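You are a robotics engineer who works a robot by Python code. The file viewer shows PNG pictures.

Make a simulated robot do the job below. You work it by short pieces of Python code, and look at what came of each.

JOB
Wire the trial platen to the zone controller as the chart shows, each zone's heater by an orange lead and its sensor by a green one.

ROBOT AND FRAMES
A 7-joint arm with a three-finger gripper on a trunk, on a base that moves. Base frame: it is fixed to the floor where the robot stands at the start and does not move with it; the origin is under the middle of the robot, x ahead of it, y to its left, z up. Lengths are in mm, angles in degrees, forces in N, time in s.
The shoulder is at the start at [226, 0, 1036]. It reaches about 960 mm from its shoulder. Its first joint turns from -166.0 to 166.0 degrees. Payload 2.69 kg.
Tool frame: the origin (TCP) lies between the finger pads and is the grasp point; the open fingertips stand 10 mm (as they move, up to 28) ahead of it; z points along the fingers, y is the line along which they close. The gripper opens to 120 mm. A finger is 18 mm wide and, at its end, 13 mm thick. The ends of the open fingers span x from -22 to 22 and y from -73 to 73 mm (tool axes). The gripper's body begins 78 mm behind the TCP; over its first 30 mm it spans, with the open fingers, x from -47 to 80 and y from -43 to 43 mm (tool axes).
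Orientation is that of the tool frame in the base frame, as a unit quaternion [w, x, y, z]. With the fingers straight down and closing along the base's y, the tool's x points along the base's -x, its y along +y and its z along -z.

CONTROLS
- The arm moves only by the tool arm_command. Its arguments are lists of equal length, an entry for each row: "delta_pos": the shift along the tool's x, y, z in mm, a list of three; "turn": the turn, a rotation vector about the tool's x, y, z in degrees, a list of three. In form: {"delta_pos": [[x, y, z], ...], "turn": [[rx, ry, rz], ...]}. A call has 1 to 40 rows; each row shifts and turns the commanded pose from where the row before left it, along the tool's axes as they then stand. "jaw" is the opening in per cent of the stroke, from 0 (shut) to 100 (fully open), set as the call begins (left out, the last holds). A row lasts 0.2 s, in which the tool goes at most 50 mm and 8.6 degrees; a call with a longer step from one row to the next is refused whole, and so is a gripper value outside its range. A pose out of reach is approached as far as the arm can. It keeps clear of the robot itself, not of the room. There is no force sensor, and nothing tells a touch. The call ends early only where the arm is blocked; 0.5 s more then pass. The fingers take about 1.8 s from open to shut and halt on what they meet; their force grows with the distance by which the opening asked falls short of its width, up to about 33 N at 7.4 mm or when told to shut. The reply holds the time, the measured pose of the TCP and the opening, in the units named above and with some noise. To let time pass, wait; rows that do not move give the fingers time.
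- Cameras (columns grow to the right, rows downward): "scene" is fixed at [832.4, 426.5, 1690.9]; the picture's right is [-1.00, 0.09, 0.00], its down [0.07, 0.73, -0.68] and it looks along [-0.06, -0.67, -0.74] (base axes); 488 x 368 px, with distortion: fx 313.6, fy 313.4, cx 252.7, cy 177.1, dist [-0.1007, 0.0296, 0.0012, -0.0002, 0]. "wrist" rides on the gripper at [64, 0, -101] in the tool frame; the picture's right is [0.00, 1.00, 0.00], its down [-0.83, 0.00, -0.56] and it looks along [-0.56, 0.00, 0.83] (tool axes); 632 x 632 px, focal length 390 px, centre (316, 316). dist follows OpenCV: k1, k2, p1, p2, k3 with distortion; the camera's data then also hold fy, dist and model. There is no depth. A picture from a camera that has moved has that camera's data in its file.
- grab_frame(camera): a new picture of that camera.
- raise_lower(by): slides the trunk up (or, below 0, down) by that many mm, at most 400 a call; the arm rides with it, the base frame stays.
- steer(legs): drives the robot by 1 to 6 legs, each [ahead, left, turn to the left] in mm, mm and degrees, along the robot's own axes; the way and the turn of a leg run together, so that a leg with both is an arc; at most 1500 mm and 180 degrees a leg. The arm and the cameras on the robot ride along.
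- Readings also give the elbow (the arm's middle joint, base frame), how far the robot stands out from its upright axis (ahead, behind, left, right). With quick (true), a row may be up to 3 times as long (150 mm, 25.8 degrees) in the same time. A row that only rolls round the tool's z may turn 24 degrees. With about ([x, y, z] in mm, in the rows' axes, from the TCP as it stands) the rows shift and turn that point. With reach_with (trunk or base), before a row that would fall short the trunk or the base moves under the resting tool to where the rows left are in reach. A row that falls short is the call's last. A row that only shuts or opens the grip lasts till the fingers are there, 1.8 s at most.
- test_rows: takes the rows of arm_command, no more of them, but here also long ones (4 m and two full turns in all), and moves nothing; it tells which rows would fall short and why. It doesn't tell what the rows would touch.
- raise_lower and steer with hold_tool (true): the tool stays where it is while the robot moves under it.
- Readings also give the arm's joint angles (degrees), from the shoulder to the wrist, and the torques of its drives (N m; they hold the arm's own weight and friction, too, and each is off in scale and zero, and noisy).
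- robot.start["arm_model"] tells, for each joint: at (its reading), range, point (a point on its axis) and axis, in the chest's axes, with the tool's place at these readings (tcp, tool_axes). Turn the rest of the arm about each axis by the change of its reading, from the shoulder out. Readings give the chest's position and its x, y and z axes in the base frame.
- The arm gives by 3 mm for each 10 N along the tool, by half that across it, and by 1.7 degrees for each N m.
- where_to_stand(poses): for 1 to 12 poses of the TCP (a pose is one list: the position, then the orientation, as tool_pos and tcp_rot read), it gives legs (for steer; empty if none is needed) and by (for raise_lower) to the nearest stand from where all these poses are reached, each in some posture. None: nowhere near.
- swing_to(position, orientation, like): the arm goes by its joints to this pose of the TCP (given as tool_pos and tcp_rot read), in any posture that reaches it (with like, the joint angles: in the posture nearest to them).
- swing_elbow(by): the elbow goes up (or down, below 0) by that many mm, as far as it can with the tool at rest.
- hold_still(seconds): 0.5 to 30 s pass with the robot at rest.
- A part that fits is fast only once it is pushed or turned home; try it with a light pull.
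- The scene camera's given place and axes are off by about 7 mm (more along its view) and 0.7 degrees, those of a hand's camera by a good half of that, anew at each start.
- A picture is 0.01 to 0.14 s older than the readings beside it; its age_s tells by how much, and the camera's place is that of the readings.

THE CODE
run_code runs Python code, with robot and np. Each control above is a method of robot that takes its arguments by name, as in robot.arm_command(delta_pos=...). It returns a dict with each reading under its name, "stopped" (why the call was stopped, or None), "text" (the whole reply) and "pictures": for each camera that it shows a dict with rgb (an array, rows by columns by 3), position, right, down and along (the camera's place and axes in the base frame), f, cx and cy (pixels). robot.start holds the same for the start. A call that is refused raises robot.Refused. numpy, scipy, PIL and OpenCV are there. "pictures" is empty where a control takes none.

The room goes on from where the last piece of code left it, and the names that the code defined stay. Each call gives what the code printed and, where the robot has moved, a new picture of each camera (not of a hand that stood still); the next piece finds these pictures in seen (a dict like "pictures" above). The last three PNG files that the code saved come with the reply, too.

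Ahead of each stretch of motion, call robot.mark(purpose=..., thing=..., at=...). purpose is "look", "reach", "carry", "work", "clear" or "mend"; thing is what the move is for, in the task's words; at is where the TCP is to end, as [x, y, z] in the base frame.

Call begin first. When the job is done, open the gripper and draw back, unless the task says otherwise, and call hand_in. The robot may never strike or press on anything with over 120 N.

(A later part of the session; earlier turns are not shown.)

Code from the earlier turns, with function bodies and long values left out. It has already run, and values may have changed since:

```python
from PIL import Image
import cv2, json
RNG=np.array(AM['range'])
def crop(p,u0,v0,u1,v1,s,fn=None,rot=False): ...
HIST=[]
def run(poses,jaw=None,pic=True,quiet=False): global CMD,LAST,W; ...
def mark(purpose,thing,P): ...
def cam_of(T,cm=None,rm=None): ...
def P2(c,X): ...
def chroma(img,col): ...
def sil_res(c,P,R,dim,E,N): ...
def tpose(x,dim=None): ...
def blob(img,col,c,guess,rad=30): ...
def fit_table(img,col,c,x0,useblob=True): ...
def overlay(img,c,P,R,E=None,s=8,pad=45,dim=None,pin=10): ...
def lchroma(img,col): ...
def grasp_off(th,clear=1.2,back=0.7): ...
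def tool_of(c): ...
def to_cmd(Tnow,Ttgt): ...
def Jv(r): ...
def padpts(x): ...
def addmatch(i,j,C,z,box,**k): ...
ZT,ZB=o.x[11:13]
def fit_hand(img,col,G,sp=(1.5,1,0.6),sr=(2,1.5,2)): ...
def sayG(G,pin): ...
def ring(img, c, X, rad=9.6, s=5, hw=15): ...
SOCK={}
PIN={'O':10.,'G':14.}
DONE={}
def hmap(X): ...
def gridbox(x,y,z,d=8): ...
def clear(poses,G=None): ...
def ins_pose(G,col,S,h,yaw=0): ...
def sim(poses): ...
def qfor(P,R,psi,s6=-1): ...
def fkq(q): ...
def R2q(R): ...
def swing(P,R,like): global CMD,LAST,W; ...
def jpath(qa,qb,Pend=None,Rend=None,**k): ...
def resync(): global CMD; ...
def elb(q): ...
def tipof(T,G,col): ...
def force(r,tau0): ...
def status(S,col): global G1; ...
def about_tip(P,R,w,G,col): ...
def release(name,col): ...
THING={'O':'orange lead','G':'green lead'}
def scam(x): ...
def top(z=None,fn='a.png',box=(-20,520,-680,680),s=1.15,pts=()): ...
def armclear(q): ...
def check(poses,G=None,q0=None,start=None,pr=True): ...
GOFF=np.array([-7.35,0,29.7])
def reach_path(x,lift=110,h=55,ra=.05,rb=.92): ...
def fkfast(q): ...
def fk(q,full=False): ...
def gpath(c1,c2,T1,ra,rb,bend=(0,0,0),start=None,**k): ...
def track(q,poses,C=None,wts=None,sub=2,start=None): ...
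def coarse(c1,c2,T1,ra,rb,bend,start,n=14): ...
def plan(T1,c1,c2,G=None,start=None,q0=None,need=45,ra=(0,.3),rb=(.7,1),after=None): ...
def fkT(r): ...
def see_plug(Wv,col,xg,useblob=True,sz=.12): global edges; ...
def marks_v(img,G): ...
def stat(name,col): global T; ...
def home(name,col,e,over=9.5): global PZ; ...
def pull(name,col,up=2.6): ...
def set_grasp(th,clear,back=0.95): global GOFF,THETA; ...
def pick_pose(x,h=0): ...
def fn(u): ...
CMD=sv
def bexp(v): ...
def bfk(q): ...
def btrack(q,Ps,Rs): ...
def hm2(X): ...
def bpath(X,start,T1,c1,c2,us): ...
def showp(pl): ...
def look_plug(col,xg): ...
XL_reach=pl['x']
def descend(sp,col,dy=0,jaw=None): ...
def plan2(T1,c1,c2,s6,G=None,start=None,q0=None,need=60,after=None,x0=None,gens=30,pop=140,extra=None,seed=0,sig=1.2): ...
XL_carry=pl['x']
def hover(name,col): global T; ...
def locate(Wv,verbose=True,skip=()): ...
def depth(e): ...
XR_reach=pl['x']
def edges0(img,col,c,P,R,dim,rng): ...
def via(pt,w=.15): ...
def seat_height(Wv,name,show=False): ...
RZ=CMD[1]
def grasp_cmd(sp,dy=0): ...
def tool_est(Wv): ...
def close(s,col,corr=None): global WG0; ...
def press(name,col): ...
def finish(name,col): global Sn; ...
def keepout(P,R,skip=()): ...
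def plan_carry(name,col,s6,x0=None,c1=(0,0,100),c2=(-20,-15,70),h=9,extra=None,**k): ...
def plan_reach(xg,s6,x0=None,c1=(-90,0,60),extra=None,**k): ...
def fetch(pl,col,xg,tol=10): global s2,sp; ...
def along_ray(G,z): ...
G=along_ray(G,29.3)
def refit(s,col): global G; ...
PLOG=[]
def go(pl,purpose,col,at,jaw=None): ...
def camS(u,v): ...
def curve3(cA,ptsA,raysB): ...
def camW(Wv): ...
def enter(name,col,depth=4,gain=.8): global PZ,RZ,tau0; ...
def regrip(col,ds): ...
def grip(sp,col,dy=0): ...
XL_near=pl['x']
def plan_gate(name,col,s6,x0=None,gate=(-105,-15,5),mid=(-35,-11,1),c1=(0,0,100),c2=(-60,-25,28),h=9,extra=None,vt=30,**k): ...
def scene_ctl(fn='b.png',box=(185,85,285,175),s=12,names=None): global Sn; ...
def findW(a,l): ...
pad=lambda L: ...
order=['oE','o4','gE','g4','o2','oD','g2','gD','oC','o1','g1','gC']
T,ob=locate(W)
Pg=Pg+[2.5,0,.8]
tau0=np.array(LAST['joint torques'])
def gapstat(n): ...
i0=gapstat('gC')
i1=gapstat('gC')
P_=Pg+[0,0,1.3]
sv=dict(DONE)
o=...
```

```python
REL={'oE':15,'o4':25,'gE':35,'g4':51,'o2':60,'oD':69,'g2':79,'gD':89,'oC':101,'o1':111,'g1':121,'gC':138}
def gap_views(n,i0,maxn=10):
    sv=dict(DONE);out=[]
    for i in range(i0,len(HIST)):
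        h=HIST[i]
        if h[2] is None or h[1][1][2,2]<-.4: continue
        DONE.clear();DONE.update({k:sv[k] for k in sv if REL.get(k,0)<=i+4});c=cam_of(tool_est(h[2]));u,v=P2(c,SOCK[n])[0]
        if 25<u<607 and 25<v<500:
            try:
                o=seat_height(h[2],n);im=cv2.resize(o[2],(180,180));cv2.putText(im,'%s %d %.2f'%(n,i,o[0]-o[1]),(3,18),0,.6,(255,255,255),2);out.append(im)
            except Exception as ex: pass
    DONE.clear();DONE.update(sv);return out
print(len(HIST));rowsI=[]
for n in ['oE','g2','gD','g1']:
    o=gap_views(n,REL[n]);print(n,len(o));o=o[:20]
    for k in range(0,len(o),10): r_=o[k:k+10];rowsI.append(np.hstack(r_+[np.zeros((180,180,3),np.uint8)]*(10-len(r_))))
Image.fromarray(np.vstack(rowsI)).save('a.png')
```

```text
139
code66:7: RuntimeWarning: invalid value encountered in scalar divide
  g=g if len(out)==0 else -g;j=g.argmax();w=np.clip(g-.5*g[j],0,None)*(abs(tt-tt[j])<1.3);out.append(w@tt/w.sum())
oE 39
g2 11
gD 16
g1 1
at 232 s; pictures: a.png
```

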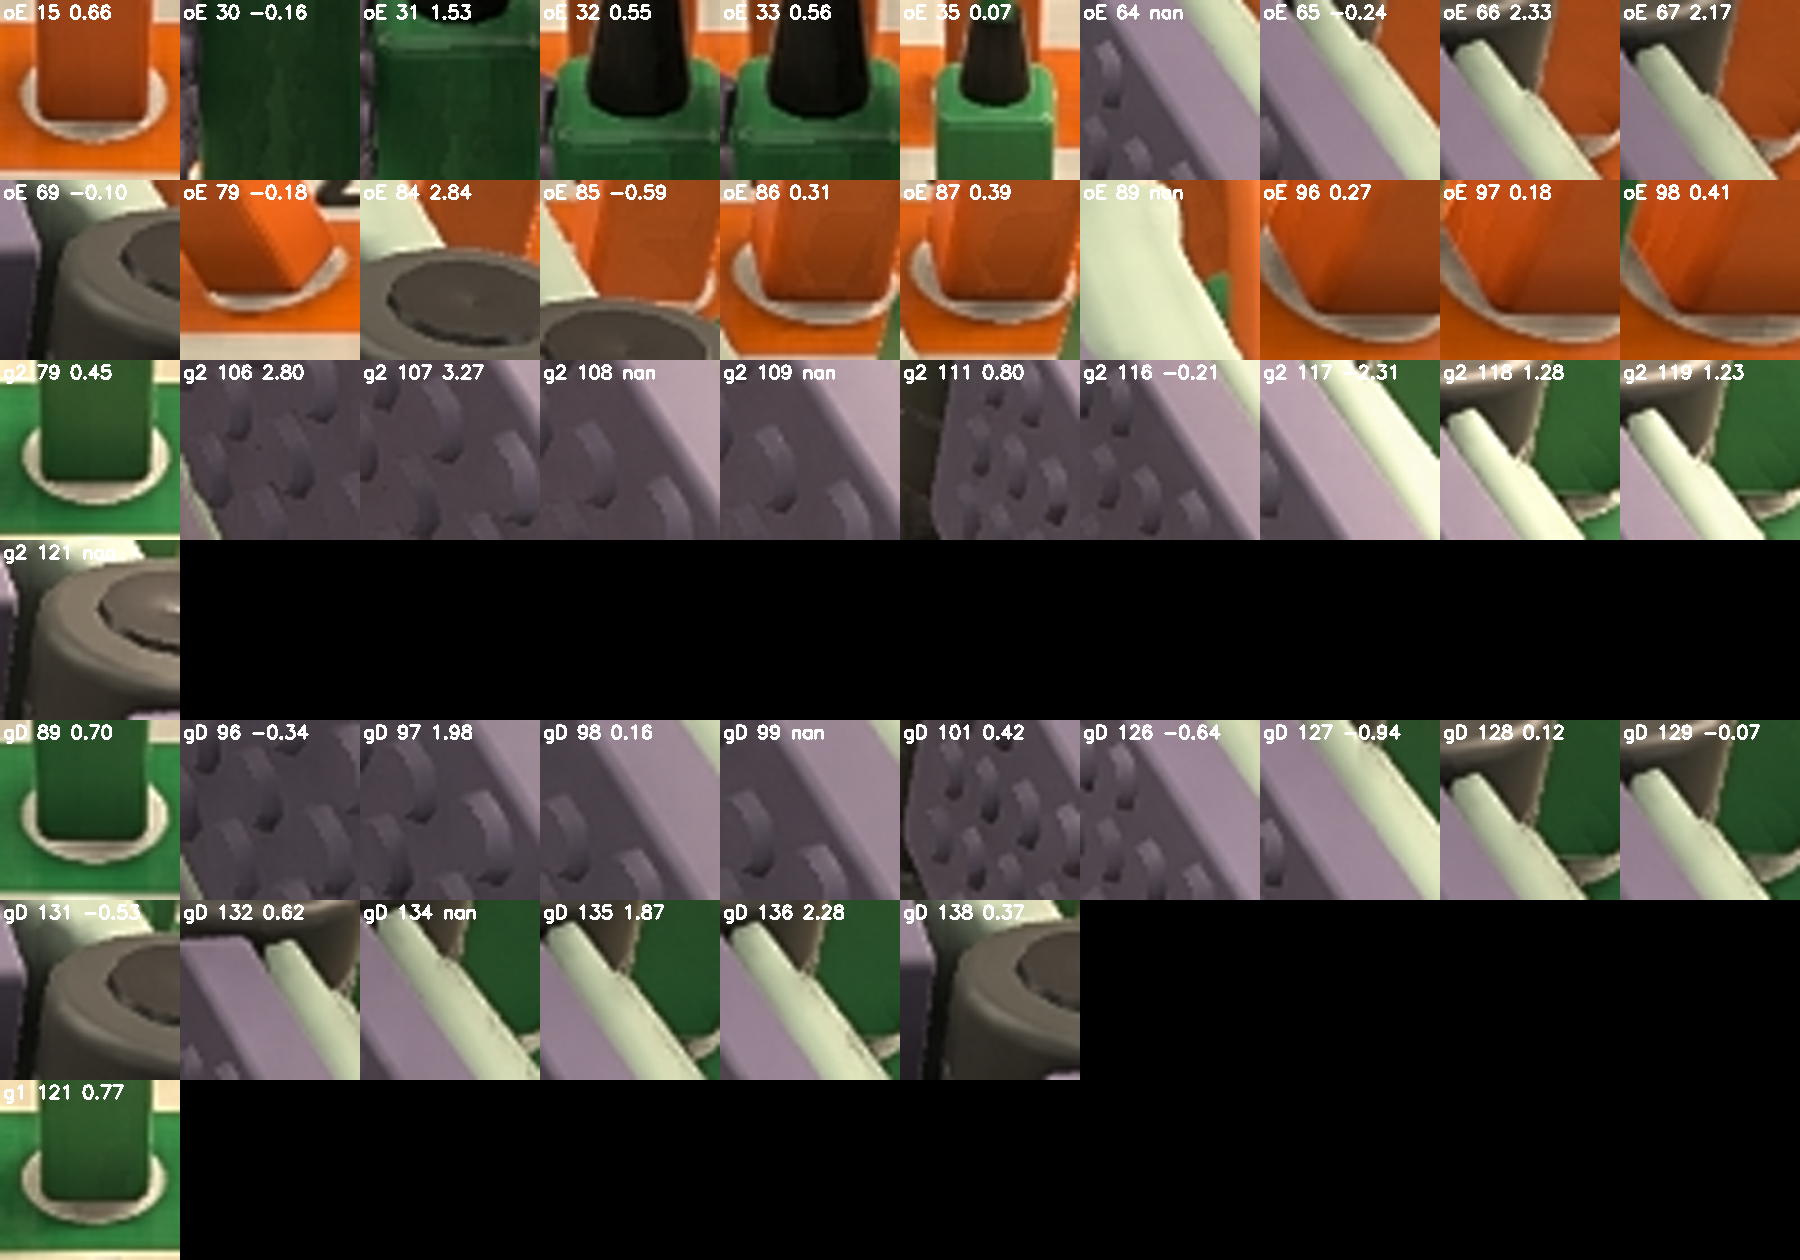

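```python
def gapd(Wv,n): o=seat_height(Wv,n);return o[0]-o[1]
def press(name,col):
    e,Fo=enter(name,col)
    if e[2]>-1.2 or np.hypot(*e[:2])>1.9: print('NOT ENTERED');return False
    e1,Fo=home(name,col,e,10.5);g1_=gapd(W,name);print('  depth %.2f gap %.2f corner %.2f'%(depth(e1),g1_,(T[0]+T[1]@[-22,0,28.3])[2]-ZB))
    if depth(e1)>-PIN[col]+.45 or not g1_<.7: print('NOT HOME');crop(W,258,215,378,345,6,'a.png');return False
    e2,Fo=pull(name,col,1.3);Image.fromarray(np.hstack([crop(hh[2],278,265,358,345,6) for hh in HIST[-2:]])).save('a.png')
    ok=abs(depth(e2)-depth(e1))<.5 and Fo[2]<-1.0;print('HOLDS' if ok else 'CHECK','depth %.2f gap %.2f'%(depth(e2),gapd(W,name)));return ok
def grip(sp,col,dy=0):
    s=descend(sp,col,dy);off=s['G'][0]-GOFF;ds=off@s['G'][1][:,0]
    if np.linalg.norm(off)>4 or s['rms']>.6: print('LOOK FIRST');return s,False
    need=ds<-.6 or ds>.7 or off[2]>1.7 or abs(off[1])>2.2
    close(s,col,[off[0],off[1]*.8,max(off[2]-.4,-.8)] if need else None)
    back=(G[0]+15*G[1][:,0]-[-22,0,28.3])@G[1][:,0]
    return s,13<LAST['gripper_width']<14.9 and 1<back<3.3
set_grasp(12,2.3,2.0);xg=np.array([107,126,90.])
exq=lambda P,R,q:.3*np.clip(q[:,:,1].max(1)-110,0,None)
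pls=[plan_reach(xg,1,XL_reach,c1=(-45,15,55),extra=exq),plan_reach(xg,1,None,c1=(-45,15,55),extra=exq,gens=40),plan_reach(xg,-1,None,c1=(-45,15,55),extra=exq,gens=40)]
for p_ in pls: showp(p_);print(p_['ok'])
```

```text
grasp 12 [-8.36  0.   29.95]
cost 31.4 [-1.4 -1.4  1.1  0.1  0.8 -1.3  1.2 -0.9 -2.5  0.6 -3.5  1.8 -0.9]
rows 28 hand [96, 97, 83, 61, 61, 69, 79, 89, 98, 104, 108, 111, 113, 116, 119, 118, 112, 107, 102, 98, 94, 91, 88, 86, 83, 74, 61, 52] arm 42 margin 12 minq6 0 maxstep 15 end [-86. 112.  82. 132.  77.  90.  43.] elbz 1174
robust [(1, 0, 41), (1, 5, 42), (1, 11, 42)] nv [ 0.15  0.45  0.25  0.    0.39 -0.09 -0.75]
cost 31.3 [-0.7 -0.6  0.9 -0.4  1.1 -1.8  1.1 -0.7 -2.6  0.3 -3.8  2.  -0.5]
rows 28 hand [95, 99, 85, 63, 64, 76, 89, 100, 110, 115, 118, 120, 122, 123, 126, 125, 119, 114, 109, 104, 100, 96, 93, 90, 87, 77, 62, 52] arm 42 margin 12 minq6 0 maxstep 14 end [-86. 112.  82. 132.  77.  90.  43.] elbz 1174
robust [(1, 0, 40), (1, 5, 41), (1, 12, 41)] nv [ 0.15  0.45  0.25  0.    0.39 -0.09 -0.75]
cost 61.0 [-0.8 -0.9  0.9 -0.2  1.3 -1.5  1.3 -0.5 -2.7  0.4 -3.3  1.9 -0.8]
rows 27 hand [96, 99, 86, 63, 69, 86, 104, 120, 128, 133, 135, 136, 138, 137, 132, 126, 120, 114, 108, 103, 99, 95, 91, 87, 76, 62, 52] arm 41 margin 12 minq6 2 maxstep 16 end [-86. 112.  82. 132.  77.  90.  43.] elbz 1176
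robust [(0, 0, 39), (0, 4, 40), (0, 11, 40)] nv [ 0.15  0.45  0.25  0.    0.39 -0.09 -0.75]
[[ -93  107  107  133   12  -38   65  304  147  946    0  -11]
 [ -97  101  106  135   19  -38   65  296  148  956    0   -5]
 [-100   92  105  135   30  -37   63  286  148  966   -1    2]
 [-105   82  104  134   41  -29   58  274  147  976   -5    8]
 [-110   76  101  133   46  -15   52  262  145  981  -11    9]
 [-112   72   96  131   47    0   47  253  144  984  -18    7]
 [-113   68   92  127   45   14   46  246  142  985  -26    5]
 [-111   67   88  123   41   26   46  238  141  986  -33    3]
 [-109   67   85  118   37   37   47  232  139  986  -41    1]
 [-106   68   82  113   33   47   48  225  138  985  -48   -1]
 [-103   69   81  108   30   57   49  217  136  985  -56   -3]
 [ -99   71   80  103   28   66   51  210  134  983  -64   -5]
 [ -95   73   79   98   27   75   52  202  133  981  -72   -7]
 [ -92   76   79   94   26   82   54  194  131  979  -79  -10]
 [ -89   78   78   91   27   89   56  186  129  976  -86  -15]
 [ -87   81   78   90   29   94   59  178  127  972  -92  -20]
 [ -85   84   78   90   32   98   61  170  125  969  -97  -26]
 [ -84   86   78   92   35  100   63  162  124  965 -101  -33]
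 [ -84   89   78   94   39  101   64  155  122  960 -104  -40]
 [ -84   92   78   98   43  100   64  149  121  956 -107  -48]
 [ -85   95   78  102   48   99   64  143  119  952 -110  -56]
 [ -86   98   78  107   52   98   63  137  118  948 -112  -64]
 [ -86  101   78  112   57   96   61  132  117  943 -116  -72]
 [ -87  104   78  117   61   95   58  126  116  938 -125  -80]
 [ -87  107   78  122   66   93   54  121  114  932 -169  -86]
 [ -86  110   79  127   71   92   48  115  113  924  102  -83]
 [ -86  112   81  131   76   91   44  109  112  912   90  -78]
 [ -86  112   82  132   77   90   43  107  112  903   90  -78]]
True
[[ -94  107  107  133   12  -37   65  304  147  946    0  -11]
 [ -97  101  106  135   20  -38   65  295  147  958   -1   -5]
 [-101   92  105  135   32  -36   64  284  146  969   -3    3]
 [-105   82  104  135   44  -28   59  271  143  981   -6    9]
 [-110   76  100  134   49  -14   52  257  139  989  -12   10]
 [-113   72   96  132   49    0   48  248  136  992  -19    8]
 [-113   69   91  129   46   13   46  239  133  994  -26    5]
 [-112   68   88  126   42   24   45  232  131  995  -33    3]
 [-110   69   85  121   38   35   45  225  130  996  -40    1]
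 [-107   69   82  116   34   45   45  218  128  995  -48   -1]
 [-104   71   81  112   30   54   46  210  126  995  -56   -3]
 [-101   72   80  106   28   64   47  203  124  993  -64   -5]
 [ -97   74   79  102   26   72   48  195  123  991  -71   -7]
 [ -94   76   79   98   25   80   49  186  121  988  -79  -10]
 [ -90   79   79   95   26   87   51  178  119  984  -86  -14]
 [ -88   82   79   93   28   92   54  170  118  980  -92  -20]
 [ -86   85   78   93   30   96   56  163  117  976  -97  -26]
 [ -86   87   78   94   34   98   58  156  116  972 -100  -33]
 [ -85   90   78   97   38   99   59  150  115  967 -104  -40]
 [ -85   93   78  100   42   99   60  144  114  963 -107  -48]
 [ -86   96   78  103   47   99   60  139  114  958 -109  -56]
 [ -86   99   77  108   51   98   60  134  113  953 -112  -64]
 [ -86  102   77  112   56   96   58  129  113  948 -117  -72]
 [ -87  105   77  117   61   95   56  124  113  942 -126  -80]
 [ -87  108   78  122   66   93   52  119  112  935 -172  -86]
 [ -86  111   79  127   71   92   48  114  112  926  102  -83]
 [ -86  112   81  131   76   91   44  108  112  912   90  -78]
 [ -86  112   82  132   77   90   43  107  112  903   90  -78]]
True
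[[ -94  107  107  133   12  -38   65  304  147  946    0  -11]
 [ -97  101  106  135   20  -38   65  295  147  958   -1   -5]
 [-100   92  106  135   32  -37   65  285  147  969   -2    3]
 [-105   82  104  134   46  -29   61  272  144  982   -6   10]
 [-110   76  100  133   53  -14   53  257  140  991  -13   11]
 [-113   72   95  132   55    2   48  247  138  995  -20    8]
 [-113   69   89  129   51   16   47  238  136  997  -27    4]
 [-111   68   85  125   47   28   47  231  134  998  -34    1]
 [-109   69   82  121   42   38   48  224  132  999  -41   -3]
 [-106   71   80  116   38   48   49  217  130  998  -49   -6]
 [-103   73   78  111   35   57   50  210  129  997  -56   -9]
 [ -99   75   77  106   32   66   51  203  127  996  -64  -11]
 [ -96   77   77  101   30   75   52  195  125  993  -72  -14]
 [ -92   79   77   97   29   82   54  187  124  991  -79  -18]
 [ -89   82   77   95   30   89   56  179  122  987  -87  -22]
 [ -87   85   77   93   31   94   58  171  121  982  -93  -27]
 [ -85   88   77   93   34   98   60  162  119  977  -99  -33]
 [ -85   90   78   95   38   99   62  155  118  972 -103  -40]
 [ -85   93   78   98   42  100   62  148  117  967 -106  -48]
 [ -85   96   77  102   46   99   63  142  116  961 -110  -56]
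 [ -85   99   77  107   51   98   62  136  115  955 -113  -63]
 [ -86  102   77  111   56   97   60  130  114  950 -118  -71]
 [ -86  105   77  117   60   95   57  125  114  943 -127  -79]
 [ -87  108   78  122   66   93   53  120  113  936 -169  -86]
 [ -86  111   79  127   71   92   48  114  112  926  103  -83]
 [ -86  112   81  131   76   91   44  108  112  912   90  -78]
 [ -86  112   82  132   77   90   43  107  112  903   90  -78]]
False
at 232 s; pictures: none, as the robot has not moved
```

```python
print(RNG.T)
for st,pa,qe in PLOG:
    if pa[-1][1][2,2]<-.9 and 0<pa[-1][0][1]<250:
        print('from',st[0][0].round(),st[1],'to',pa[-1][0].round(),qe,len(pa));print([tuple(np.degrees([np.arctan2(p[1][1,2],p[1][0,2]),np.arcsin(p[1][2,2])]).round().astype(int).tolist()) for p in pa]);print([tuple(p[0].round().astype(int).tolist()) for p in pa[::3]])
cands=[]
for seed in (1,2,3):
    p_=plan_reach(xg,1,None,c1=(-45,15,55),extra=None,gens=45,pop=180,seed=seed);cands.append(p_)
```

```text
[[-164.  -66. -147.    2. -164. -115. -172.]
 [ 164.  124.  147.  147.  164.  115.  172.]]
from [309.  98. 939.] [-86.4, 109.5, 108.2, 136.5, 7.9, -46.0, 64.7] to [135. 241. 903.] [-93.8, 108.0, 85.1, 115.5, 79.0, 89.6, 68.3] 23
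[(-1, -11), (-6, -9), (-14, -6), (-21, -4), (-29, -2), (-37, -1), (-45, 0), (-52, -2), (-59, -5), (-65, -10), (-71, -16), (-75, -22), (-79, -30), (-82, -37), (-85, -45), (-88, -53), (-90, -61), (-92, -69), (-95, -77), (-100, -85), (97, -87), (90, -82), (89, -82)]
[(302, 99, 945), (278, 111, 963), (256, 129, 972), (229, 155, 975), (202, 181, 971), (177, 204, 961), (155, 224, 945), (136, 241, 913)]
cost 30.6 [-0.7 -0.9  0.8 -0.3  0.8 -1.4  1.5 -0.8 -2.6  0.4 -3.6  2.  -0.6]
rows 28 hand [96, 99, 85, 62, 61, 71, 84, 95, 105, 110, 113, 116, 117, 119, 122, 119, 114, 109, 104, 99, 95, 92, 89, 87, 84, 74, 61, 52] arm 42 margin 11 minq6 0 maxstep 14 end [-86. 112.  82. 132.  77.  90.  43.] elbz 1177
robust [(1, 0, 40), (1, 5, 41), (1, 11, 41)] nv [ 0.15  0.45  0.25  0.    0.39 -0.09 -0.75]
cost 30.6 [-0.6 -0.7  0.9 -0.2  0.7 -1.4  1.5 -0.7 -2.6  0.4 -3.8  1.9 -0.5]
rows 28 hand [96, 99, 85, 62, 61, 71, 82, 91, 100, 105, 108, 110, 112, 114, 118, 117, 111, 106, 102, 98, 94, 91, 89, 86, 84, 74, 61, 52] arm 41 margin 12 minq6 1 maxstep 14 end [-86. 112.  82. 132.  77.  90.  43.] elbz 1176
robust [(1, 0, 39), (1, 5, 41), (1, 11, 41)] nv [ 0.15  0.45  0.25  0.    0.39 -0.09 -0.75]
cost 30.6 [-0.7 -0.7  0.7 -0.3  0.9 -1.5  1.3 -0.8 -2.6  0.4 -3.7  1.8 -0.5]
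rows 28 hand [96, 99, 85, 62, 61, 70, 82, 92, 102, 109, 111, 114, 117, 119, 123, 120, 115, 110, 105, 101, 97, 94, 91, 88, 85, 75, 61, 52] arm 42 margin 11 minq6 0 maxstep 14 end [-86. 112.  82. 132.  77.  90.  43.] elbz 1177
robust [(1, 0, 40), (1, 4, 41), (1, 11, 41)] nv [ 0.15  0.45  0.25  0.    0.39 -0.09 -0.75]
at 232 s; pictures: none, as the robot has not moved
```

```python
pl=cands[0];XN_reach=pl['x'];ok=fetch(pl,'O',xg);print(ok)
```

```text
t 237.6 stop None w 21.3 cmd [107.   111.6  902.63] q [-85.3, 107.9, 80.3, 132.0, 78.5, 93.8, 42.4] chestz 1036.4
   pos [-0.61  0.74  0.07] [-0.03 -0.07  0.12] | fk [-0.32  0.77  0.89] [-0.02 -0.14  0.06] | cam [-0.98  1.13  2.05] [ 0.04 -0.1   0.23]
  dq [ 0. -4. -2.  0.  2.  4. -1.]
  plug at [107.15 125.62  90.  ] free dz [0.4, -2.1] n 111 rms [0.18, 0.46] in tool [ 3.38 -0.74 79.16] yaw -0.1
t 238.9 stop None w 21.3 cmd [107.86 110.49 852.09] q [-83.9, 105.1, 87.7, 133.8, 85.3, 90.3, 40.1] chestz 1036.4
   pos [-2.13  0.66  1.71] [-0.03 -0.17  0.14] | fk [-0.81  0.79  2.3 ] [-0.04 -0.21  0.12] | cam [-1.79 -0.19  2.38] [ 0.03 -0.32  0.44]
  plug at [106.65 125.67  90.16] free dz [-0.6, 0.0] n 128 rms [0.15, 0.56] in tool [-8.34 -0.34 31.44] yaw 0.1
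  off [ 0.02 -0.34  1.49] [-0.11, 11.23, -9.14, -1.7, 0.09, 0.39, 0.0] [-613.0, 0.0]
  width 14.2 dx [-0.01 -0.14 -0.08  0.2  -0.   -0.13] sd 0.19
  plug [-8.31 -0.14 31.52] pitch 11.99 yaw -0.13 roll -0.20 tip [-32.77  -0.2   36.71]
  back 2.3
True
at 240 s; pictures: scene, wrist, a.png
```

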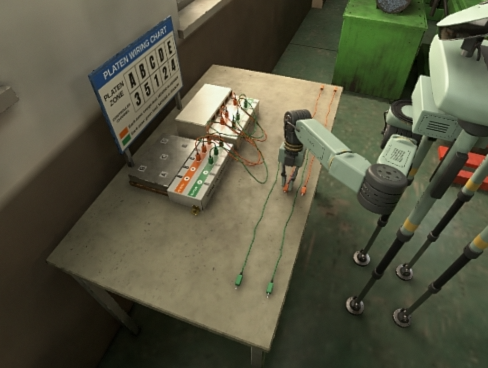

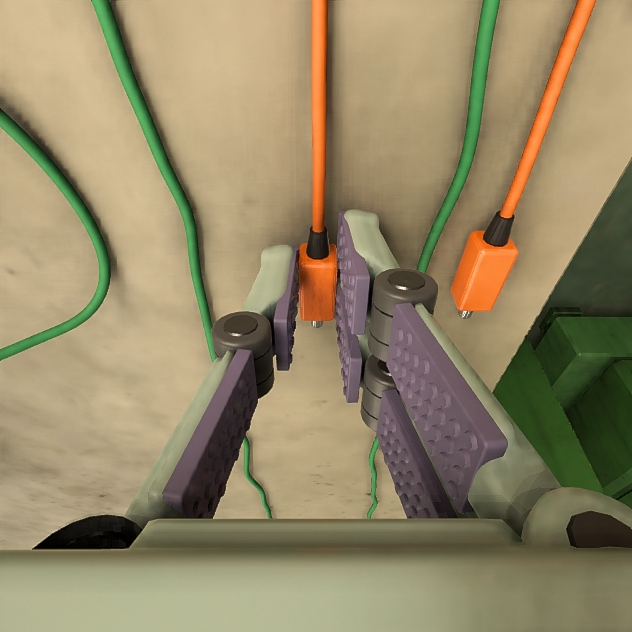

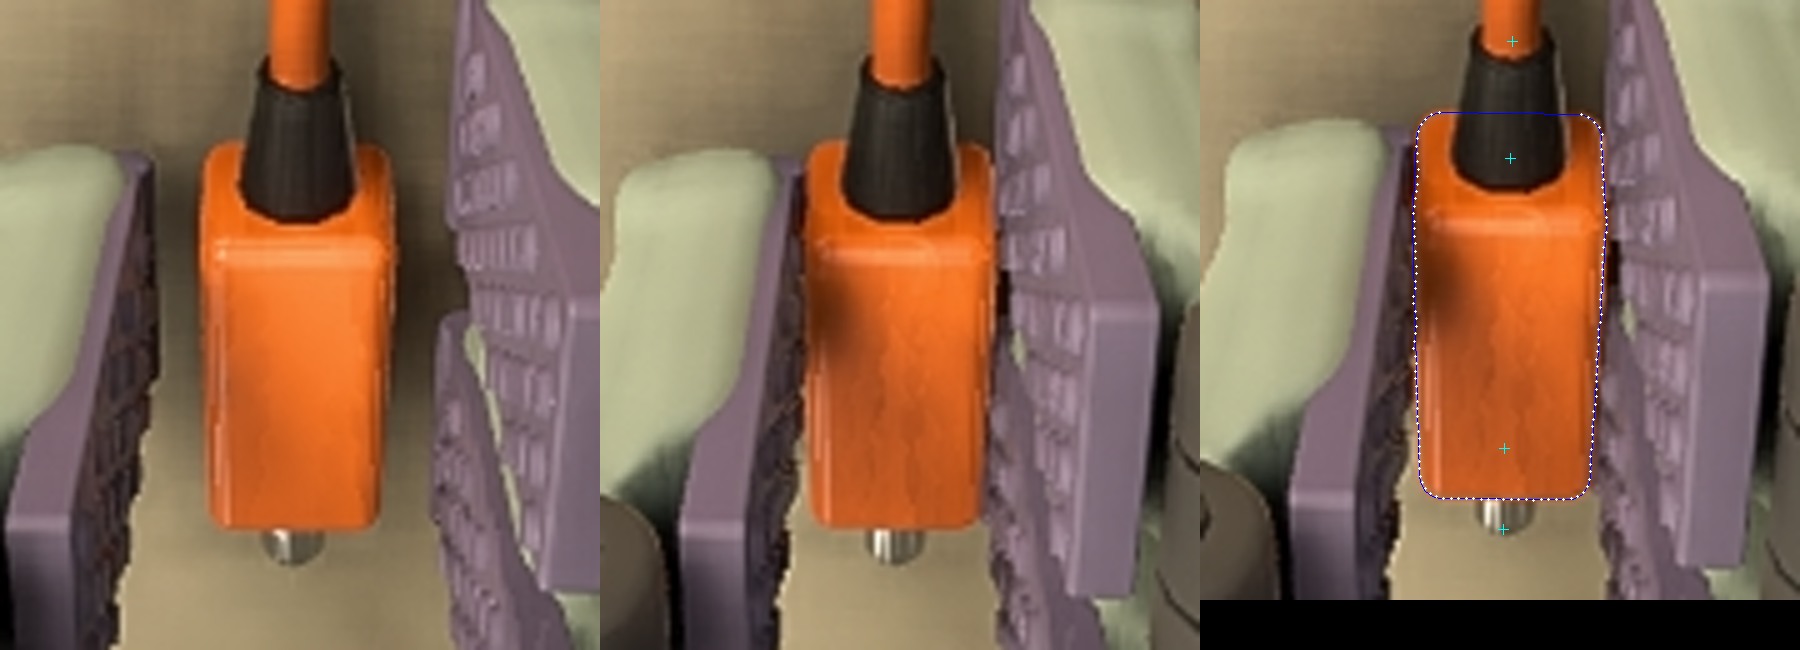

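```python
c_=[plan_carry('oA','O',-1,x0=x0_,c2=(-80,15,60),gens=36) for x0_ in (XL_near,XL_carry)]
pl=min(c_,key=lambda p:len(p['path'])+(0 if p['ok'] else 99));showp(pl);print(pl['ok'])
```

```text
cost 31.3 [-1.1 -0.9  0.4  0.4  1.7 -1.6  1.4 -2.4  1.5 -1.1 -2.5 -1.3  0.1]
rows 28 hand [6, 21, 32, 41, 49, 56, 63, 71, 79, 88, 97, 106, 115, 112, 107, 101, 92, 86, 84, 86, 92, 84, 65, 55, 43, 27, 11, 5] arm 53 margin 12 minq6 4 maxstep 11 end [-80. 110. 116. 106.  29. -23.  41.] elbz 1144
robust [(1, 7, 38), (1, 9, 45), (1, 13, 60)] nv [-0.03  0.65  0.27  0.   -0.28 -0.65  0.05]
keepout 63
cost 31.3 [-0.9 -0.9  0.4  0.3  1.8 -1.6  1.3 -2.4  1.5 -1.1 -2.5 -1.3  0.1]
rows 28 hand [7, 21, 33, 42, 51, 58, 65, 72, 81, 90, 99, 108, 117, 114, 108, 102, 92, 86, 84, 86, 92, 86, 66, 56, 44, 28, 11, 5] arm 53 margin 12 minq6 4 maxstep 11 end [-80. 110. 116. 106.  29. -23.  41.] elbz 1144
robust [(1, 7, 38), (1, 9, 45), (1, 13, 60)] nv [-0.03  0.65  0.27  0.   -0.28 -0.65  0.05]
keepout 62
[[ -84  105   87  133   84   91   41  109  111  862   91  -79]
 [ -86  104   83  129   78   91   47  113  114  878  105  -84]
 [ -87  101   81  124   72   93   54  118  118  893 -157  -86]
 [ -87   99   80  118   66   95   60  124  122  905 -122  -79]
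 [ -87   96   79  112   61   97   64  131  126  915 -115  -71]
 [ -86   94   79  106   56   99   67  137  131  924 -111  -63]
 [ -86   91   78  101   51  101   68  145  135  933 -108  -55]
 [ -85   89   78   96   46  102   69  152  140  941 -105  -47]
 [ -84   87   78   91   41  103   68  160  145  949 -103  -39]
 [ -84   84   78   87   37  103   67  168  150  956  -99  -32]
 [ -84   82   77   84   33  102   65  177  156  963  -96  -25]
 [ -85   80   77   82   29  100   62  187  162  969  -92  -19]
 [ -86   78   77   82   26   96   59  197  167  975  -87  -13]
 [ -88   75   77   82   24   91   56  207  173  980  -81   -8]
 [ -90   73   77   84   23   85   53  218  180  984  -75   -3]
 [ -93   71   77   87   22   77   51  229  186  988  -68    0]
 [ -95   70   78   91   23   69   48  242  193  991  -60    3]
 [ -98   68   79   95   24   59   46  254  199  992  -52    4]
 [-100   68   80  100   26   49   44  268  206  993  -44    4]
 [-102   69   82  104   29   38   42  282  212  992  -36    4]
 [-103   71   85  108   33   27   40  297  219  990  -28    2]
 [-103   76   88  111   36   16   37  312  225  986  -21    0]
 [-101   84   93  112   38    4   35  328  231  980  -15   -3]
 [ -98   93   98  113   38   -6   34  344  235  972  -10   -5]
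 [ -93  102  105  112   35  -15   35  360  239  963   -5   -8]
 [ -87  110  111  111   31  -21   38  380  242  950   -1  -11]
 [ -82  111  115  107   29  -23   40  402  242  933    0  -12]
 [ -80  110  116  106   29  -23   41  409  241  928    0  -12]]
True
at 240 s; pictures: none, as the robot has not moved
```

```python
XN_carry=pl['x']
if go(pl,'carry','O',pl['T'][0]): e=hover('oA','O')
```

```text
t 245.9 stop None w 14.2 cmd [409.49 241.14 927.66] q [-80.5, 110.3, 116.1, 106.0, 29.4, -23.4, 39.8] chestz 1036.8
   pos [-1.25  1.5   1.44] [ 0.09  0.04 -0.03] | fk [-1.82  1.27  0.14] [0.1  0.22 0.03] | cam [-2.32  2.05  2.01] [-0.18  0.16  0.09]
  dq [-0.  1.  0.  0.  0.  0. -1.]
  locate [-0.28 -0.37 -0.14 -0.    0.   -0.01] [('oA', 77), ('gA', 90)] maxres 0.03
  tip-socket [-2.81  0.85  9.21] axis [-0.  0. -1.] slip px [-0.44 -0.09]
at 246 s; pictures: scene, wrist, a.png
```

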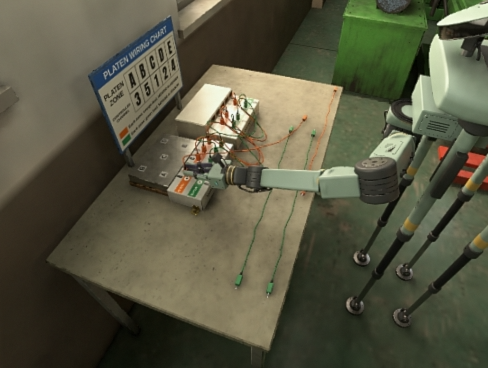

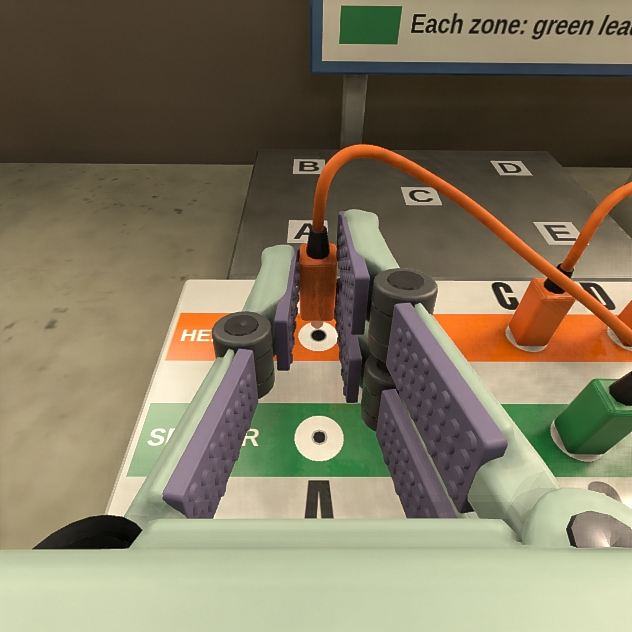

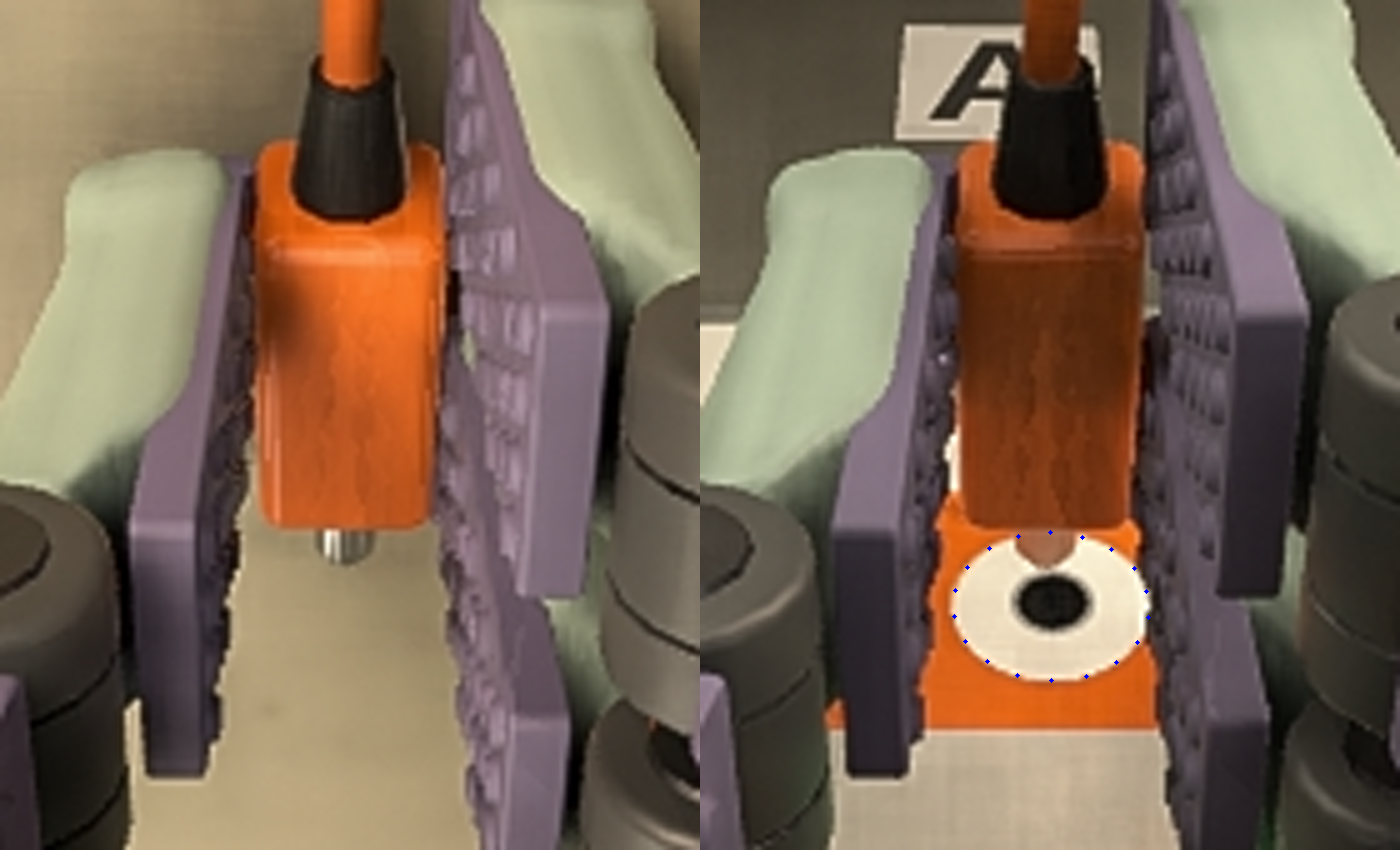

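```python
finish('oA','O')
```

```text
tip-socket [ 0.67  0.06 -2.64] rings 1 F [-1.31 -0.14  3.78] slip px [-0.43  0.1 ] axis [ 0.  0. -1.]
  tip-socket [  0.85   0.06 -10.89] rings 1 F [-4.33 -0.72 16.84] slip px [-0.41 -0.  ] axis [-0.  0. -1.]
  depth -10.17 gap 0.08 corner 1.41
  tip-socket [  0.58   0.01 -10.58] rings 1 F [-0.06  0.41 -1.02] slip px [-0.44  4.95] axis [-0. -0. -1.]
HOLDS depth -10.09 gap 0.03
t 250.6 stop None w 21.2 cmd [356.65 240.47 937.68] q [-88.9, 112.3, 113.9, 115.1, 30.7, -25.1, 40.4] chestz 1036.7
   pos [-0.96  1.73  0.72] [ 0.28 -0.09  0.19] | fk [-1.09  2.05  1.09] [ 0.26 -0.14  0.26] | cam [-2.25  1.3   2.56] [-0.07 -0.12  0.33]
gap [0.54 0.02]
at 251 s; pictures: scene, wrist, a.png, c.png, b.png
```

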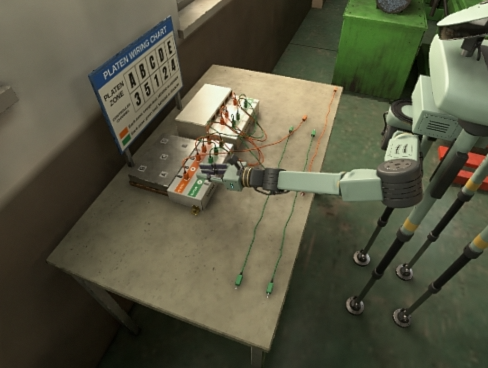

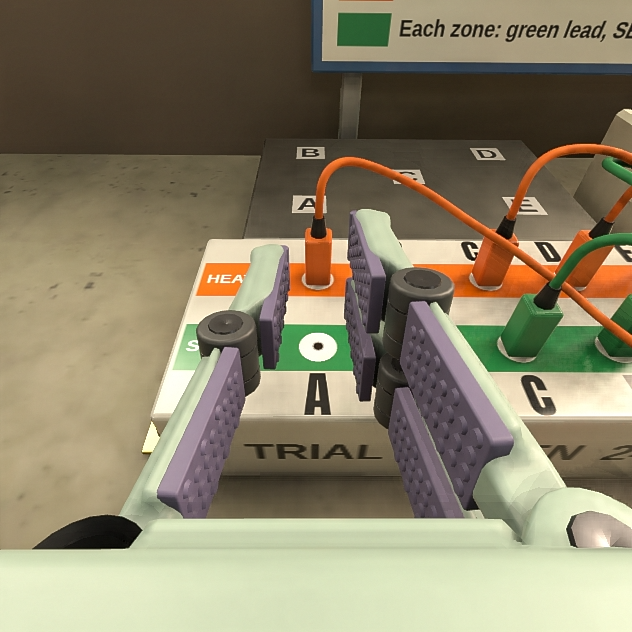

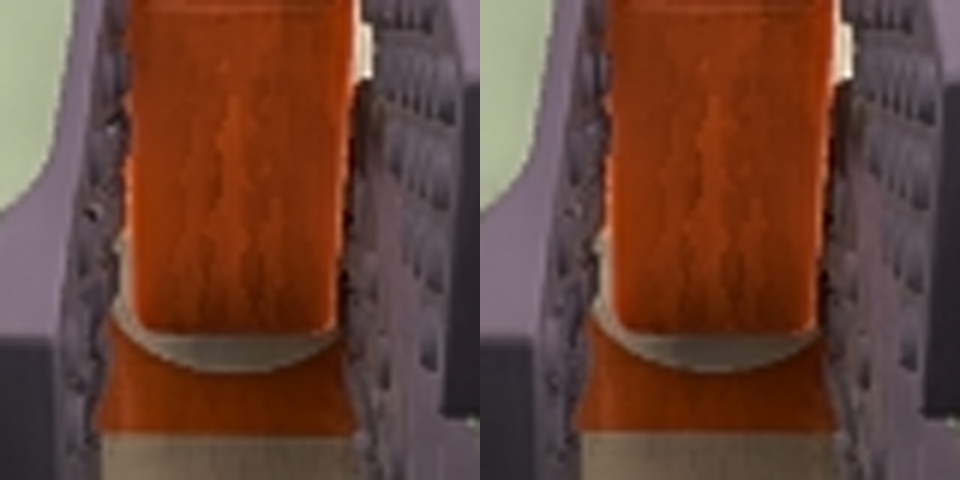

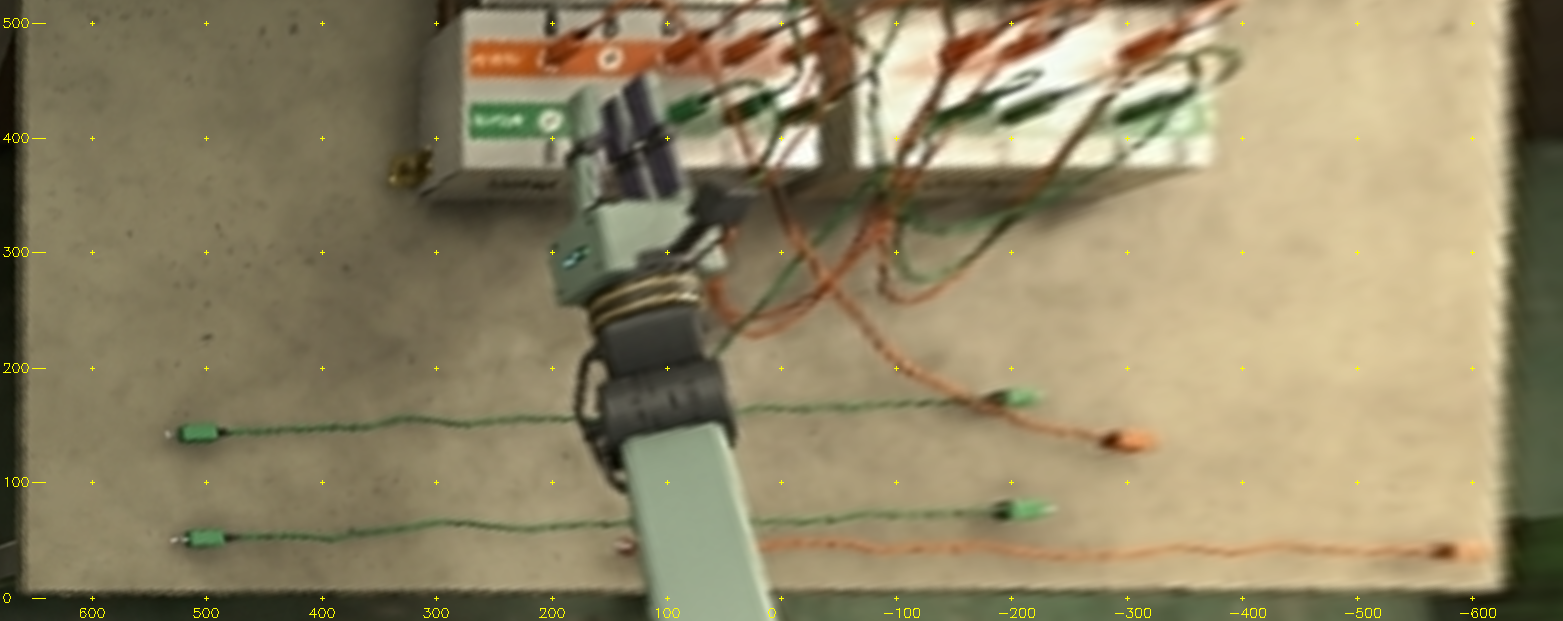

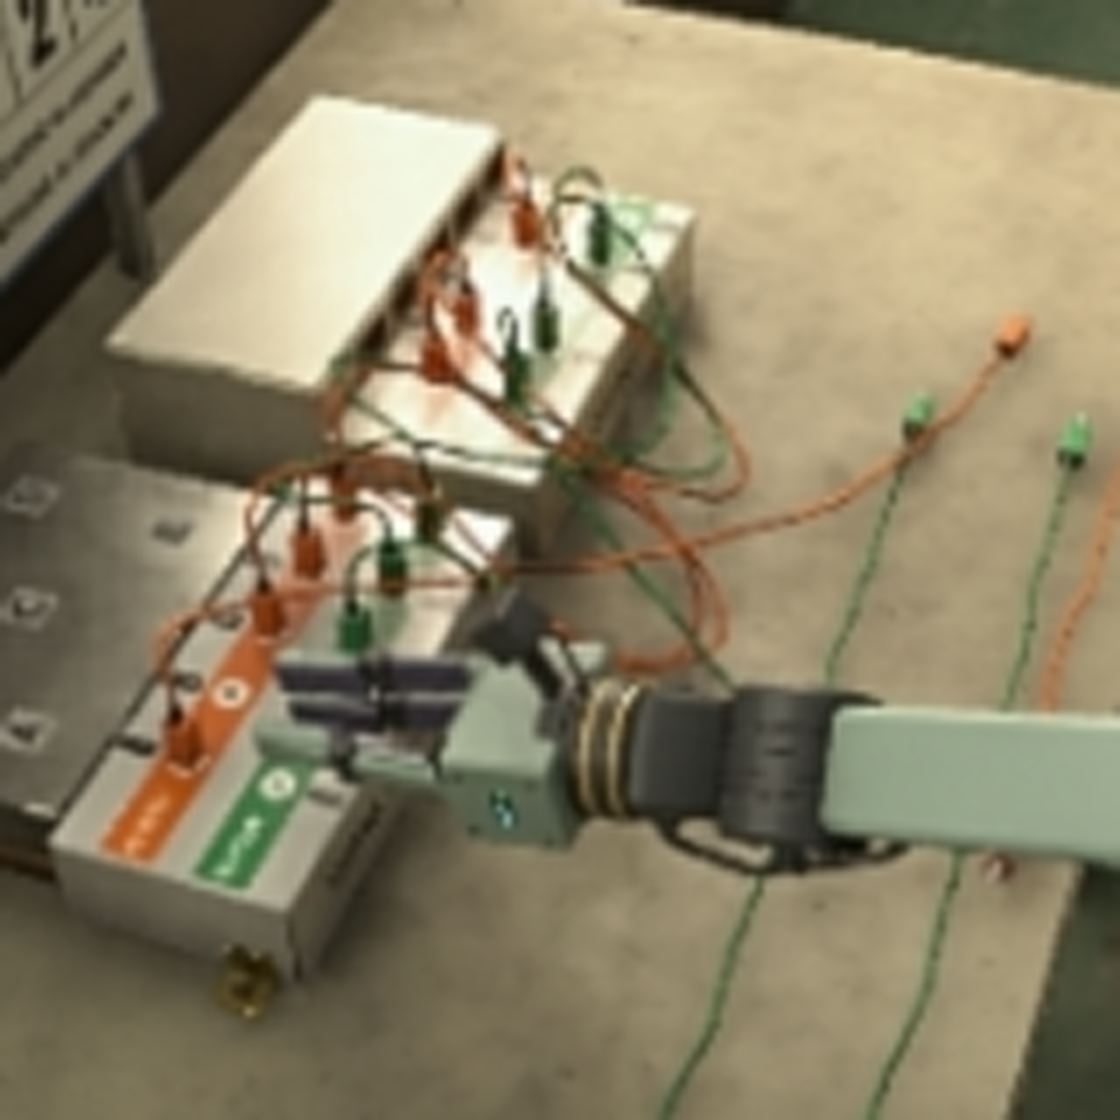

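```python
crop(W,440,130,632,390,5,'a.png');scene_ctl('b.png',(175,130,255,190),16)
def press(name,col):
    e,Fo=enter(name,col)
    if e[2]>-1.2 or np.hypot(*e[:2])>1.9: print('NOT ENTERED');return False
    e1,Fo=home(name,col,e,10.5);g1_=gapd(W,name);print('  depth %.2f gap %.2f corner %.2f'%(depth(e1),g1_,(T[0]+T[1]@[-22,0,28.3])[2]-ZB))
    if depth(e1)>-PIN[col]+.45 or not g1_<.7: print('NOT HOME');crop(W,258,215,378,345,6,'a.png');return False
    e2,Fo=pull(name,col,2.0);Image.fromarray(np.hstack([crop(hh[2],278,265,358,345,6) for hh in HIST[-2:]])).save('a.png')
    ok=abs(depth(e2)-depth(e1))<.5 and Fo[2]<-1.0;print('HOLDS' if ok else 'CHECK','depth %.2f gap %.2f'%(depth(e2),gapd(W,name)));return ok
xg=np.array([137,-304,-96.])
pl=plan_reach(xg,-1,XR_reach,extra=lambda P,R,q:.2*np.clip(np.where(P[...,1]<175,P[...,0],0).max(1)-300,0,None));showp(pl);print(pl['ok'])
```

```text
cost 25.6 [-1.1  0.1  1.6  1.4 -1.7 -1.4  1.3 -0.4 -1.1  0.9  0.9  0.2  0.2]
rows 19 hand [36, 41, 46, 87, 85, 87, 84, 79, 76, 75, 75, 75, 77, 79, 82, 83, 75, 61, 52] arm 87 margin 7 minq6 25 maxstep 14 end [ -30.   97.   80.  117. -103.  -84.    7.] elbz 1090
robust [(1, 5, 87), (1, 6, 87), (1, 2, 87)] nv [ 0.16  0.33  0.29  0.    0.44 -0.19 -0.74]
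[[ -90  113  113  117   30  -25   40  349  239  943    0  -12]
 [ -90  116  114  122   24  -33   40  332  229  949    4  -10]
 [ -89  117  114  128   16  -44   40  320  212  949    9   -9]
 [ -86  117  114  133    7  -55   40  310  191  948   15  -10]
 [ -82  117  111  136   -3  -65   39  301  166  946   20  -12]
 [ -77  117  108  139  -15  -74   37  290  136  943   24  -15]
 [ -72  117  103  140  -28  -81   36  279  101  940   28  -21]
 [ -67  117   98  140  -42  -86   35  268   65  938   31  -28]
 [ -61  116   93  138  -55  -90   34  256   29  936   33  -36]
 [ -56  115   89  134  -67  -93   33  245   -7  935   36  -44]
 [ -51  114   87  130  -77  -96   32  233  -43  934   40  -51]
 [ -46  112   85  125  -85  -98   30  220  -79  933   43  -59]
 [ -41  111   83  121  -93  -99   27  207 -117  933   47  -67]
 [ -38  109   81  118  -99  -99   23  193 -154  933   49  -74]
 [ -35  106   80  116 -103  -97   19  179 -191  932   46  -82]
 [ -33  103   78  115 -105  -93   15  165 -227  930  -35  -88]
 [ -32  100   77  116 -106  -88   10  150 -264  925  -93  -81]
 [ -30   98   79  117 -104  -85    8  140 -287  912  -96  -78]
 [ -30   97   80  117 -103  -84    7  139 -290  903  -96  -78]]
True
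at 251 s; pictures: a.png, b.png
```

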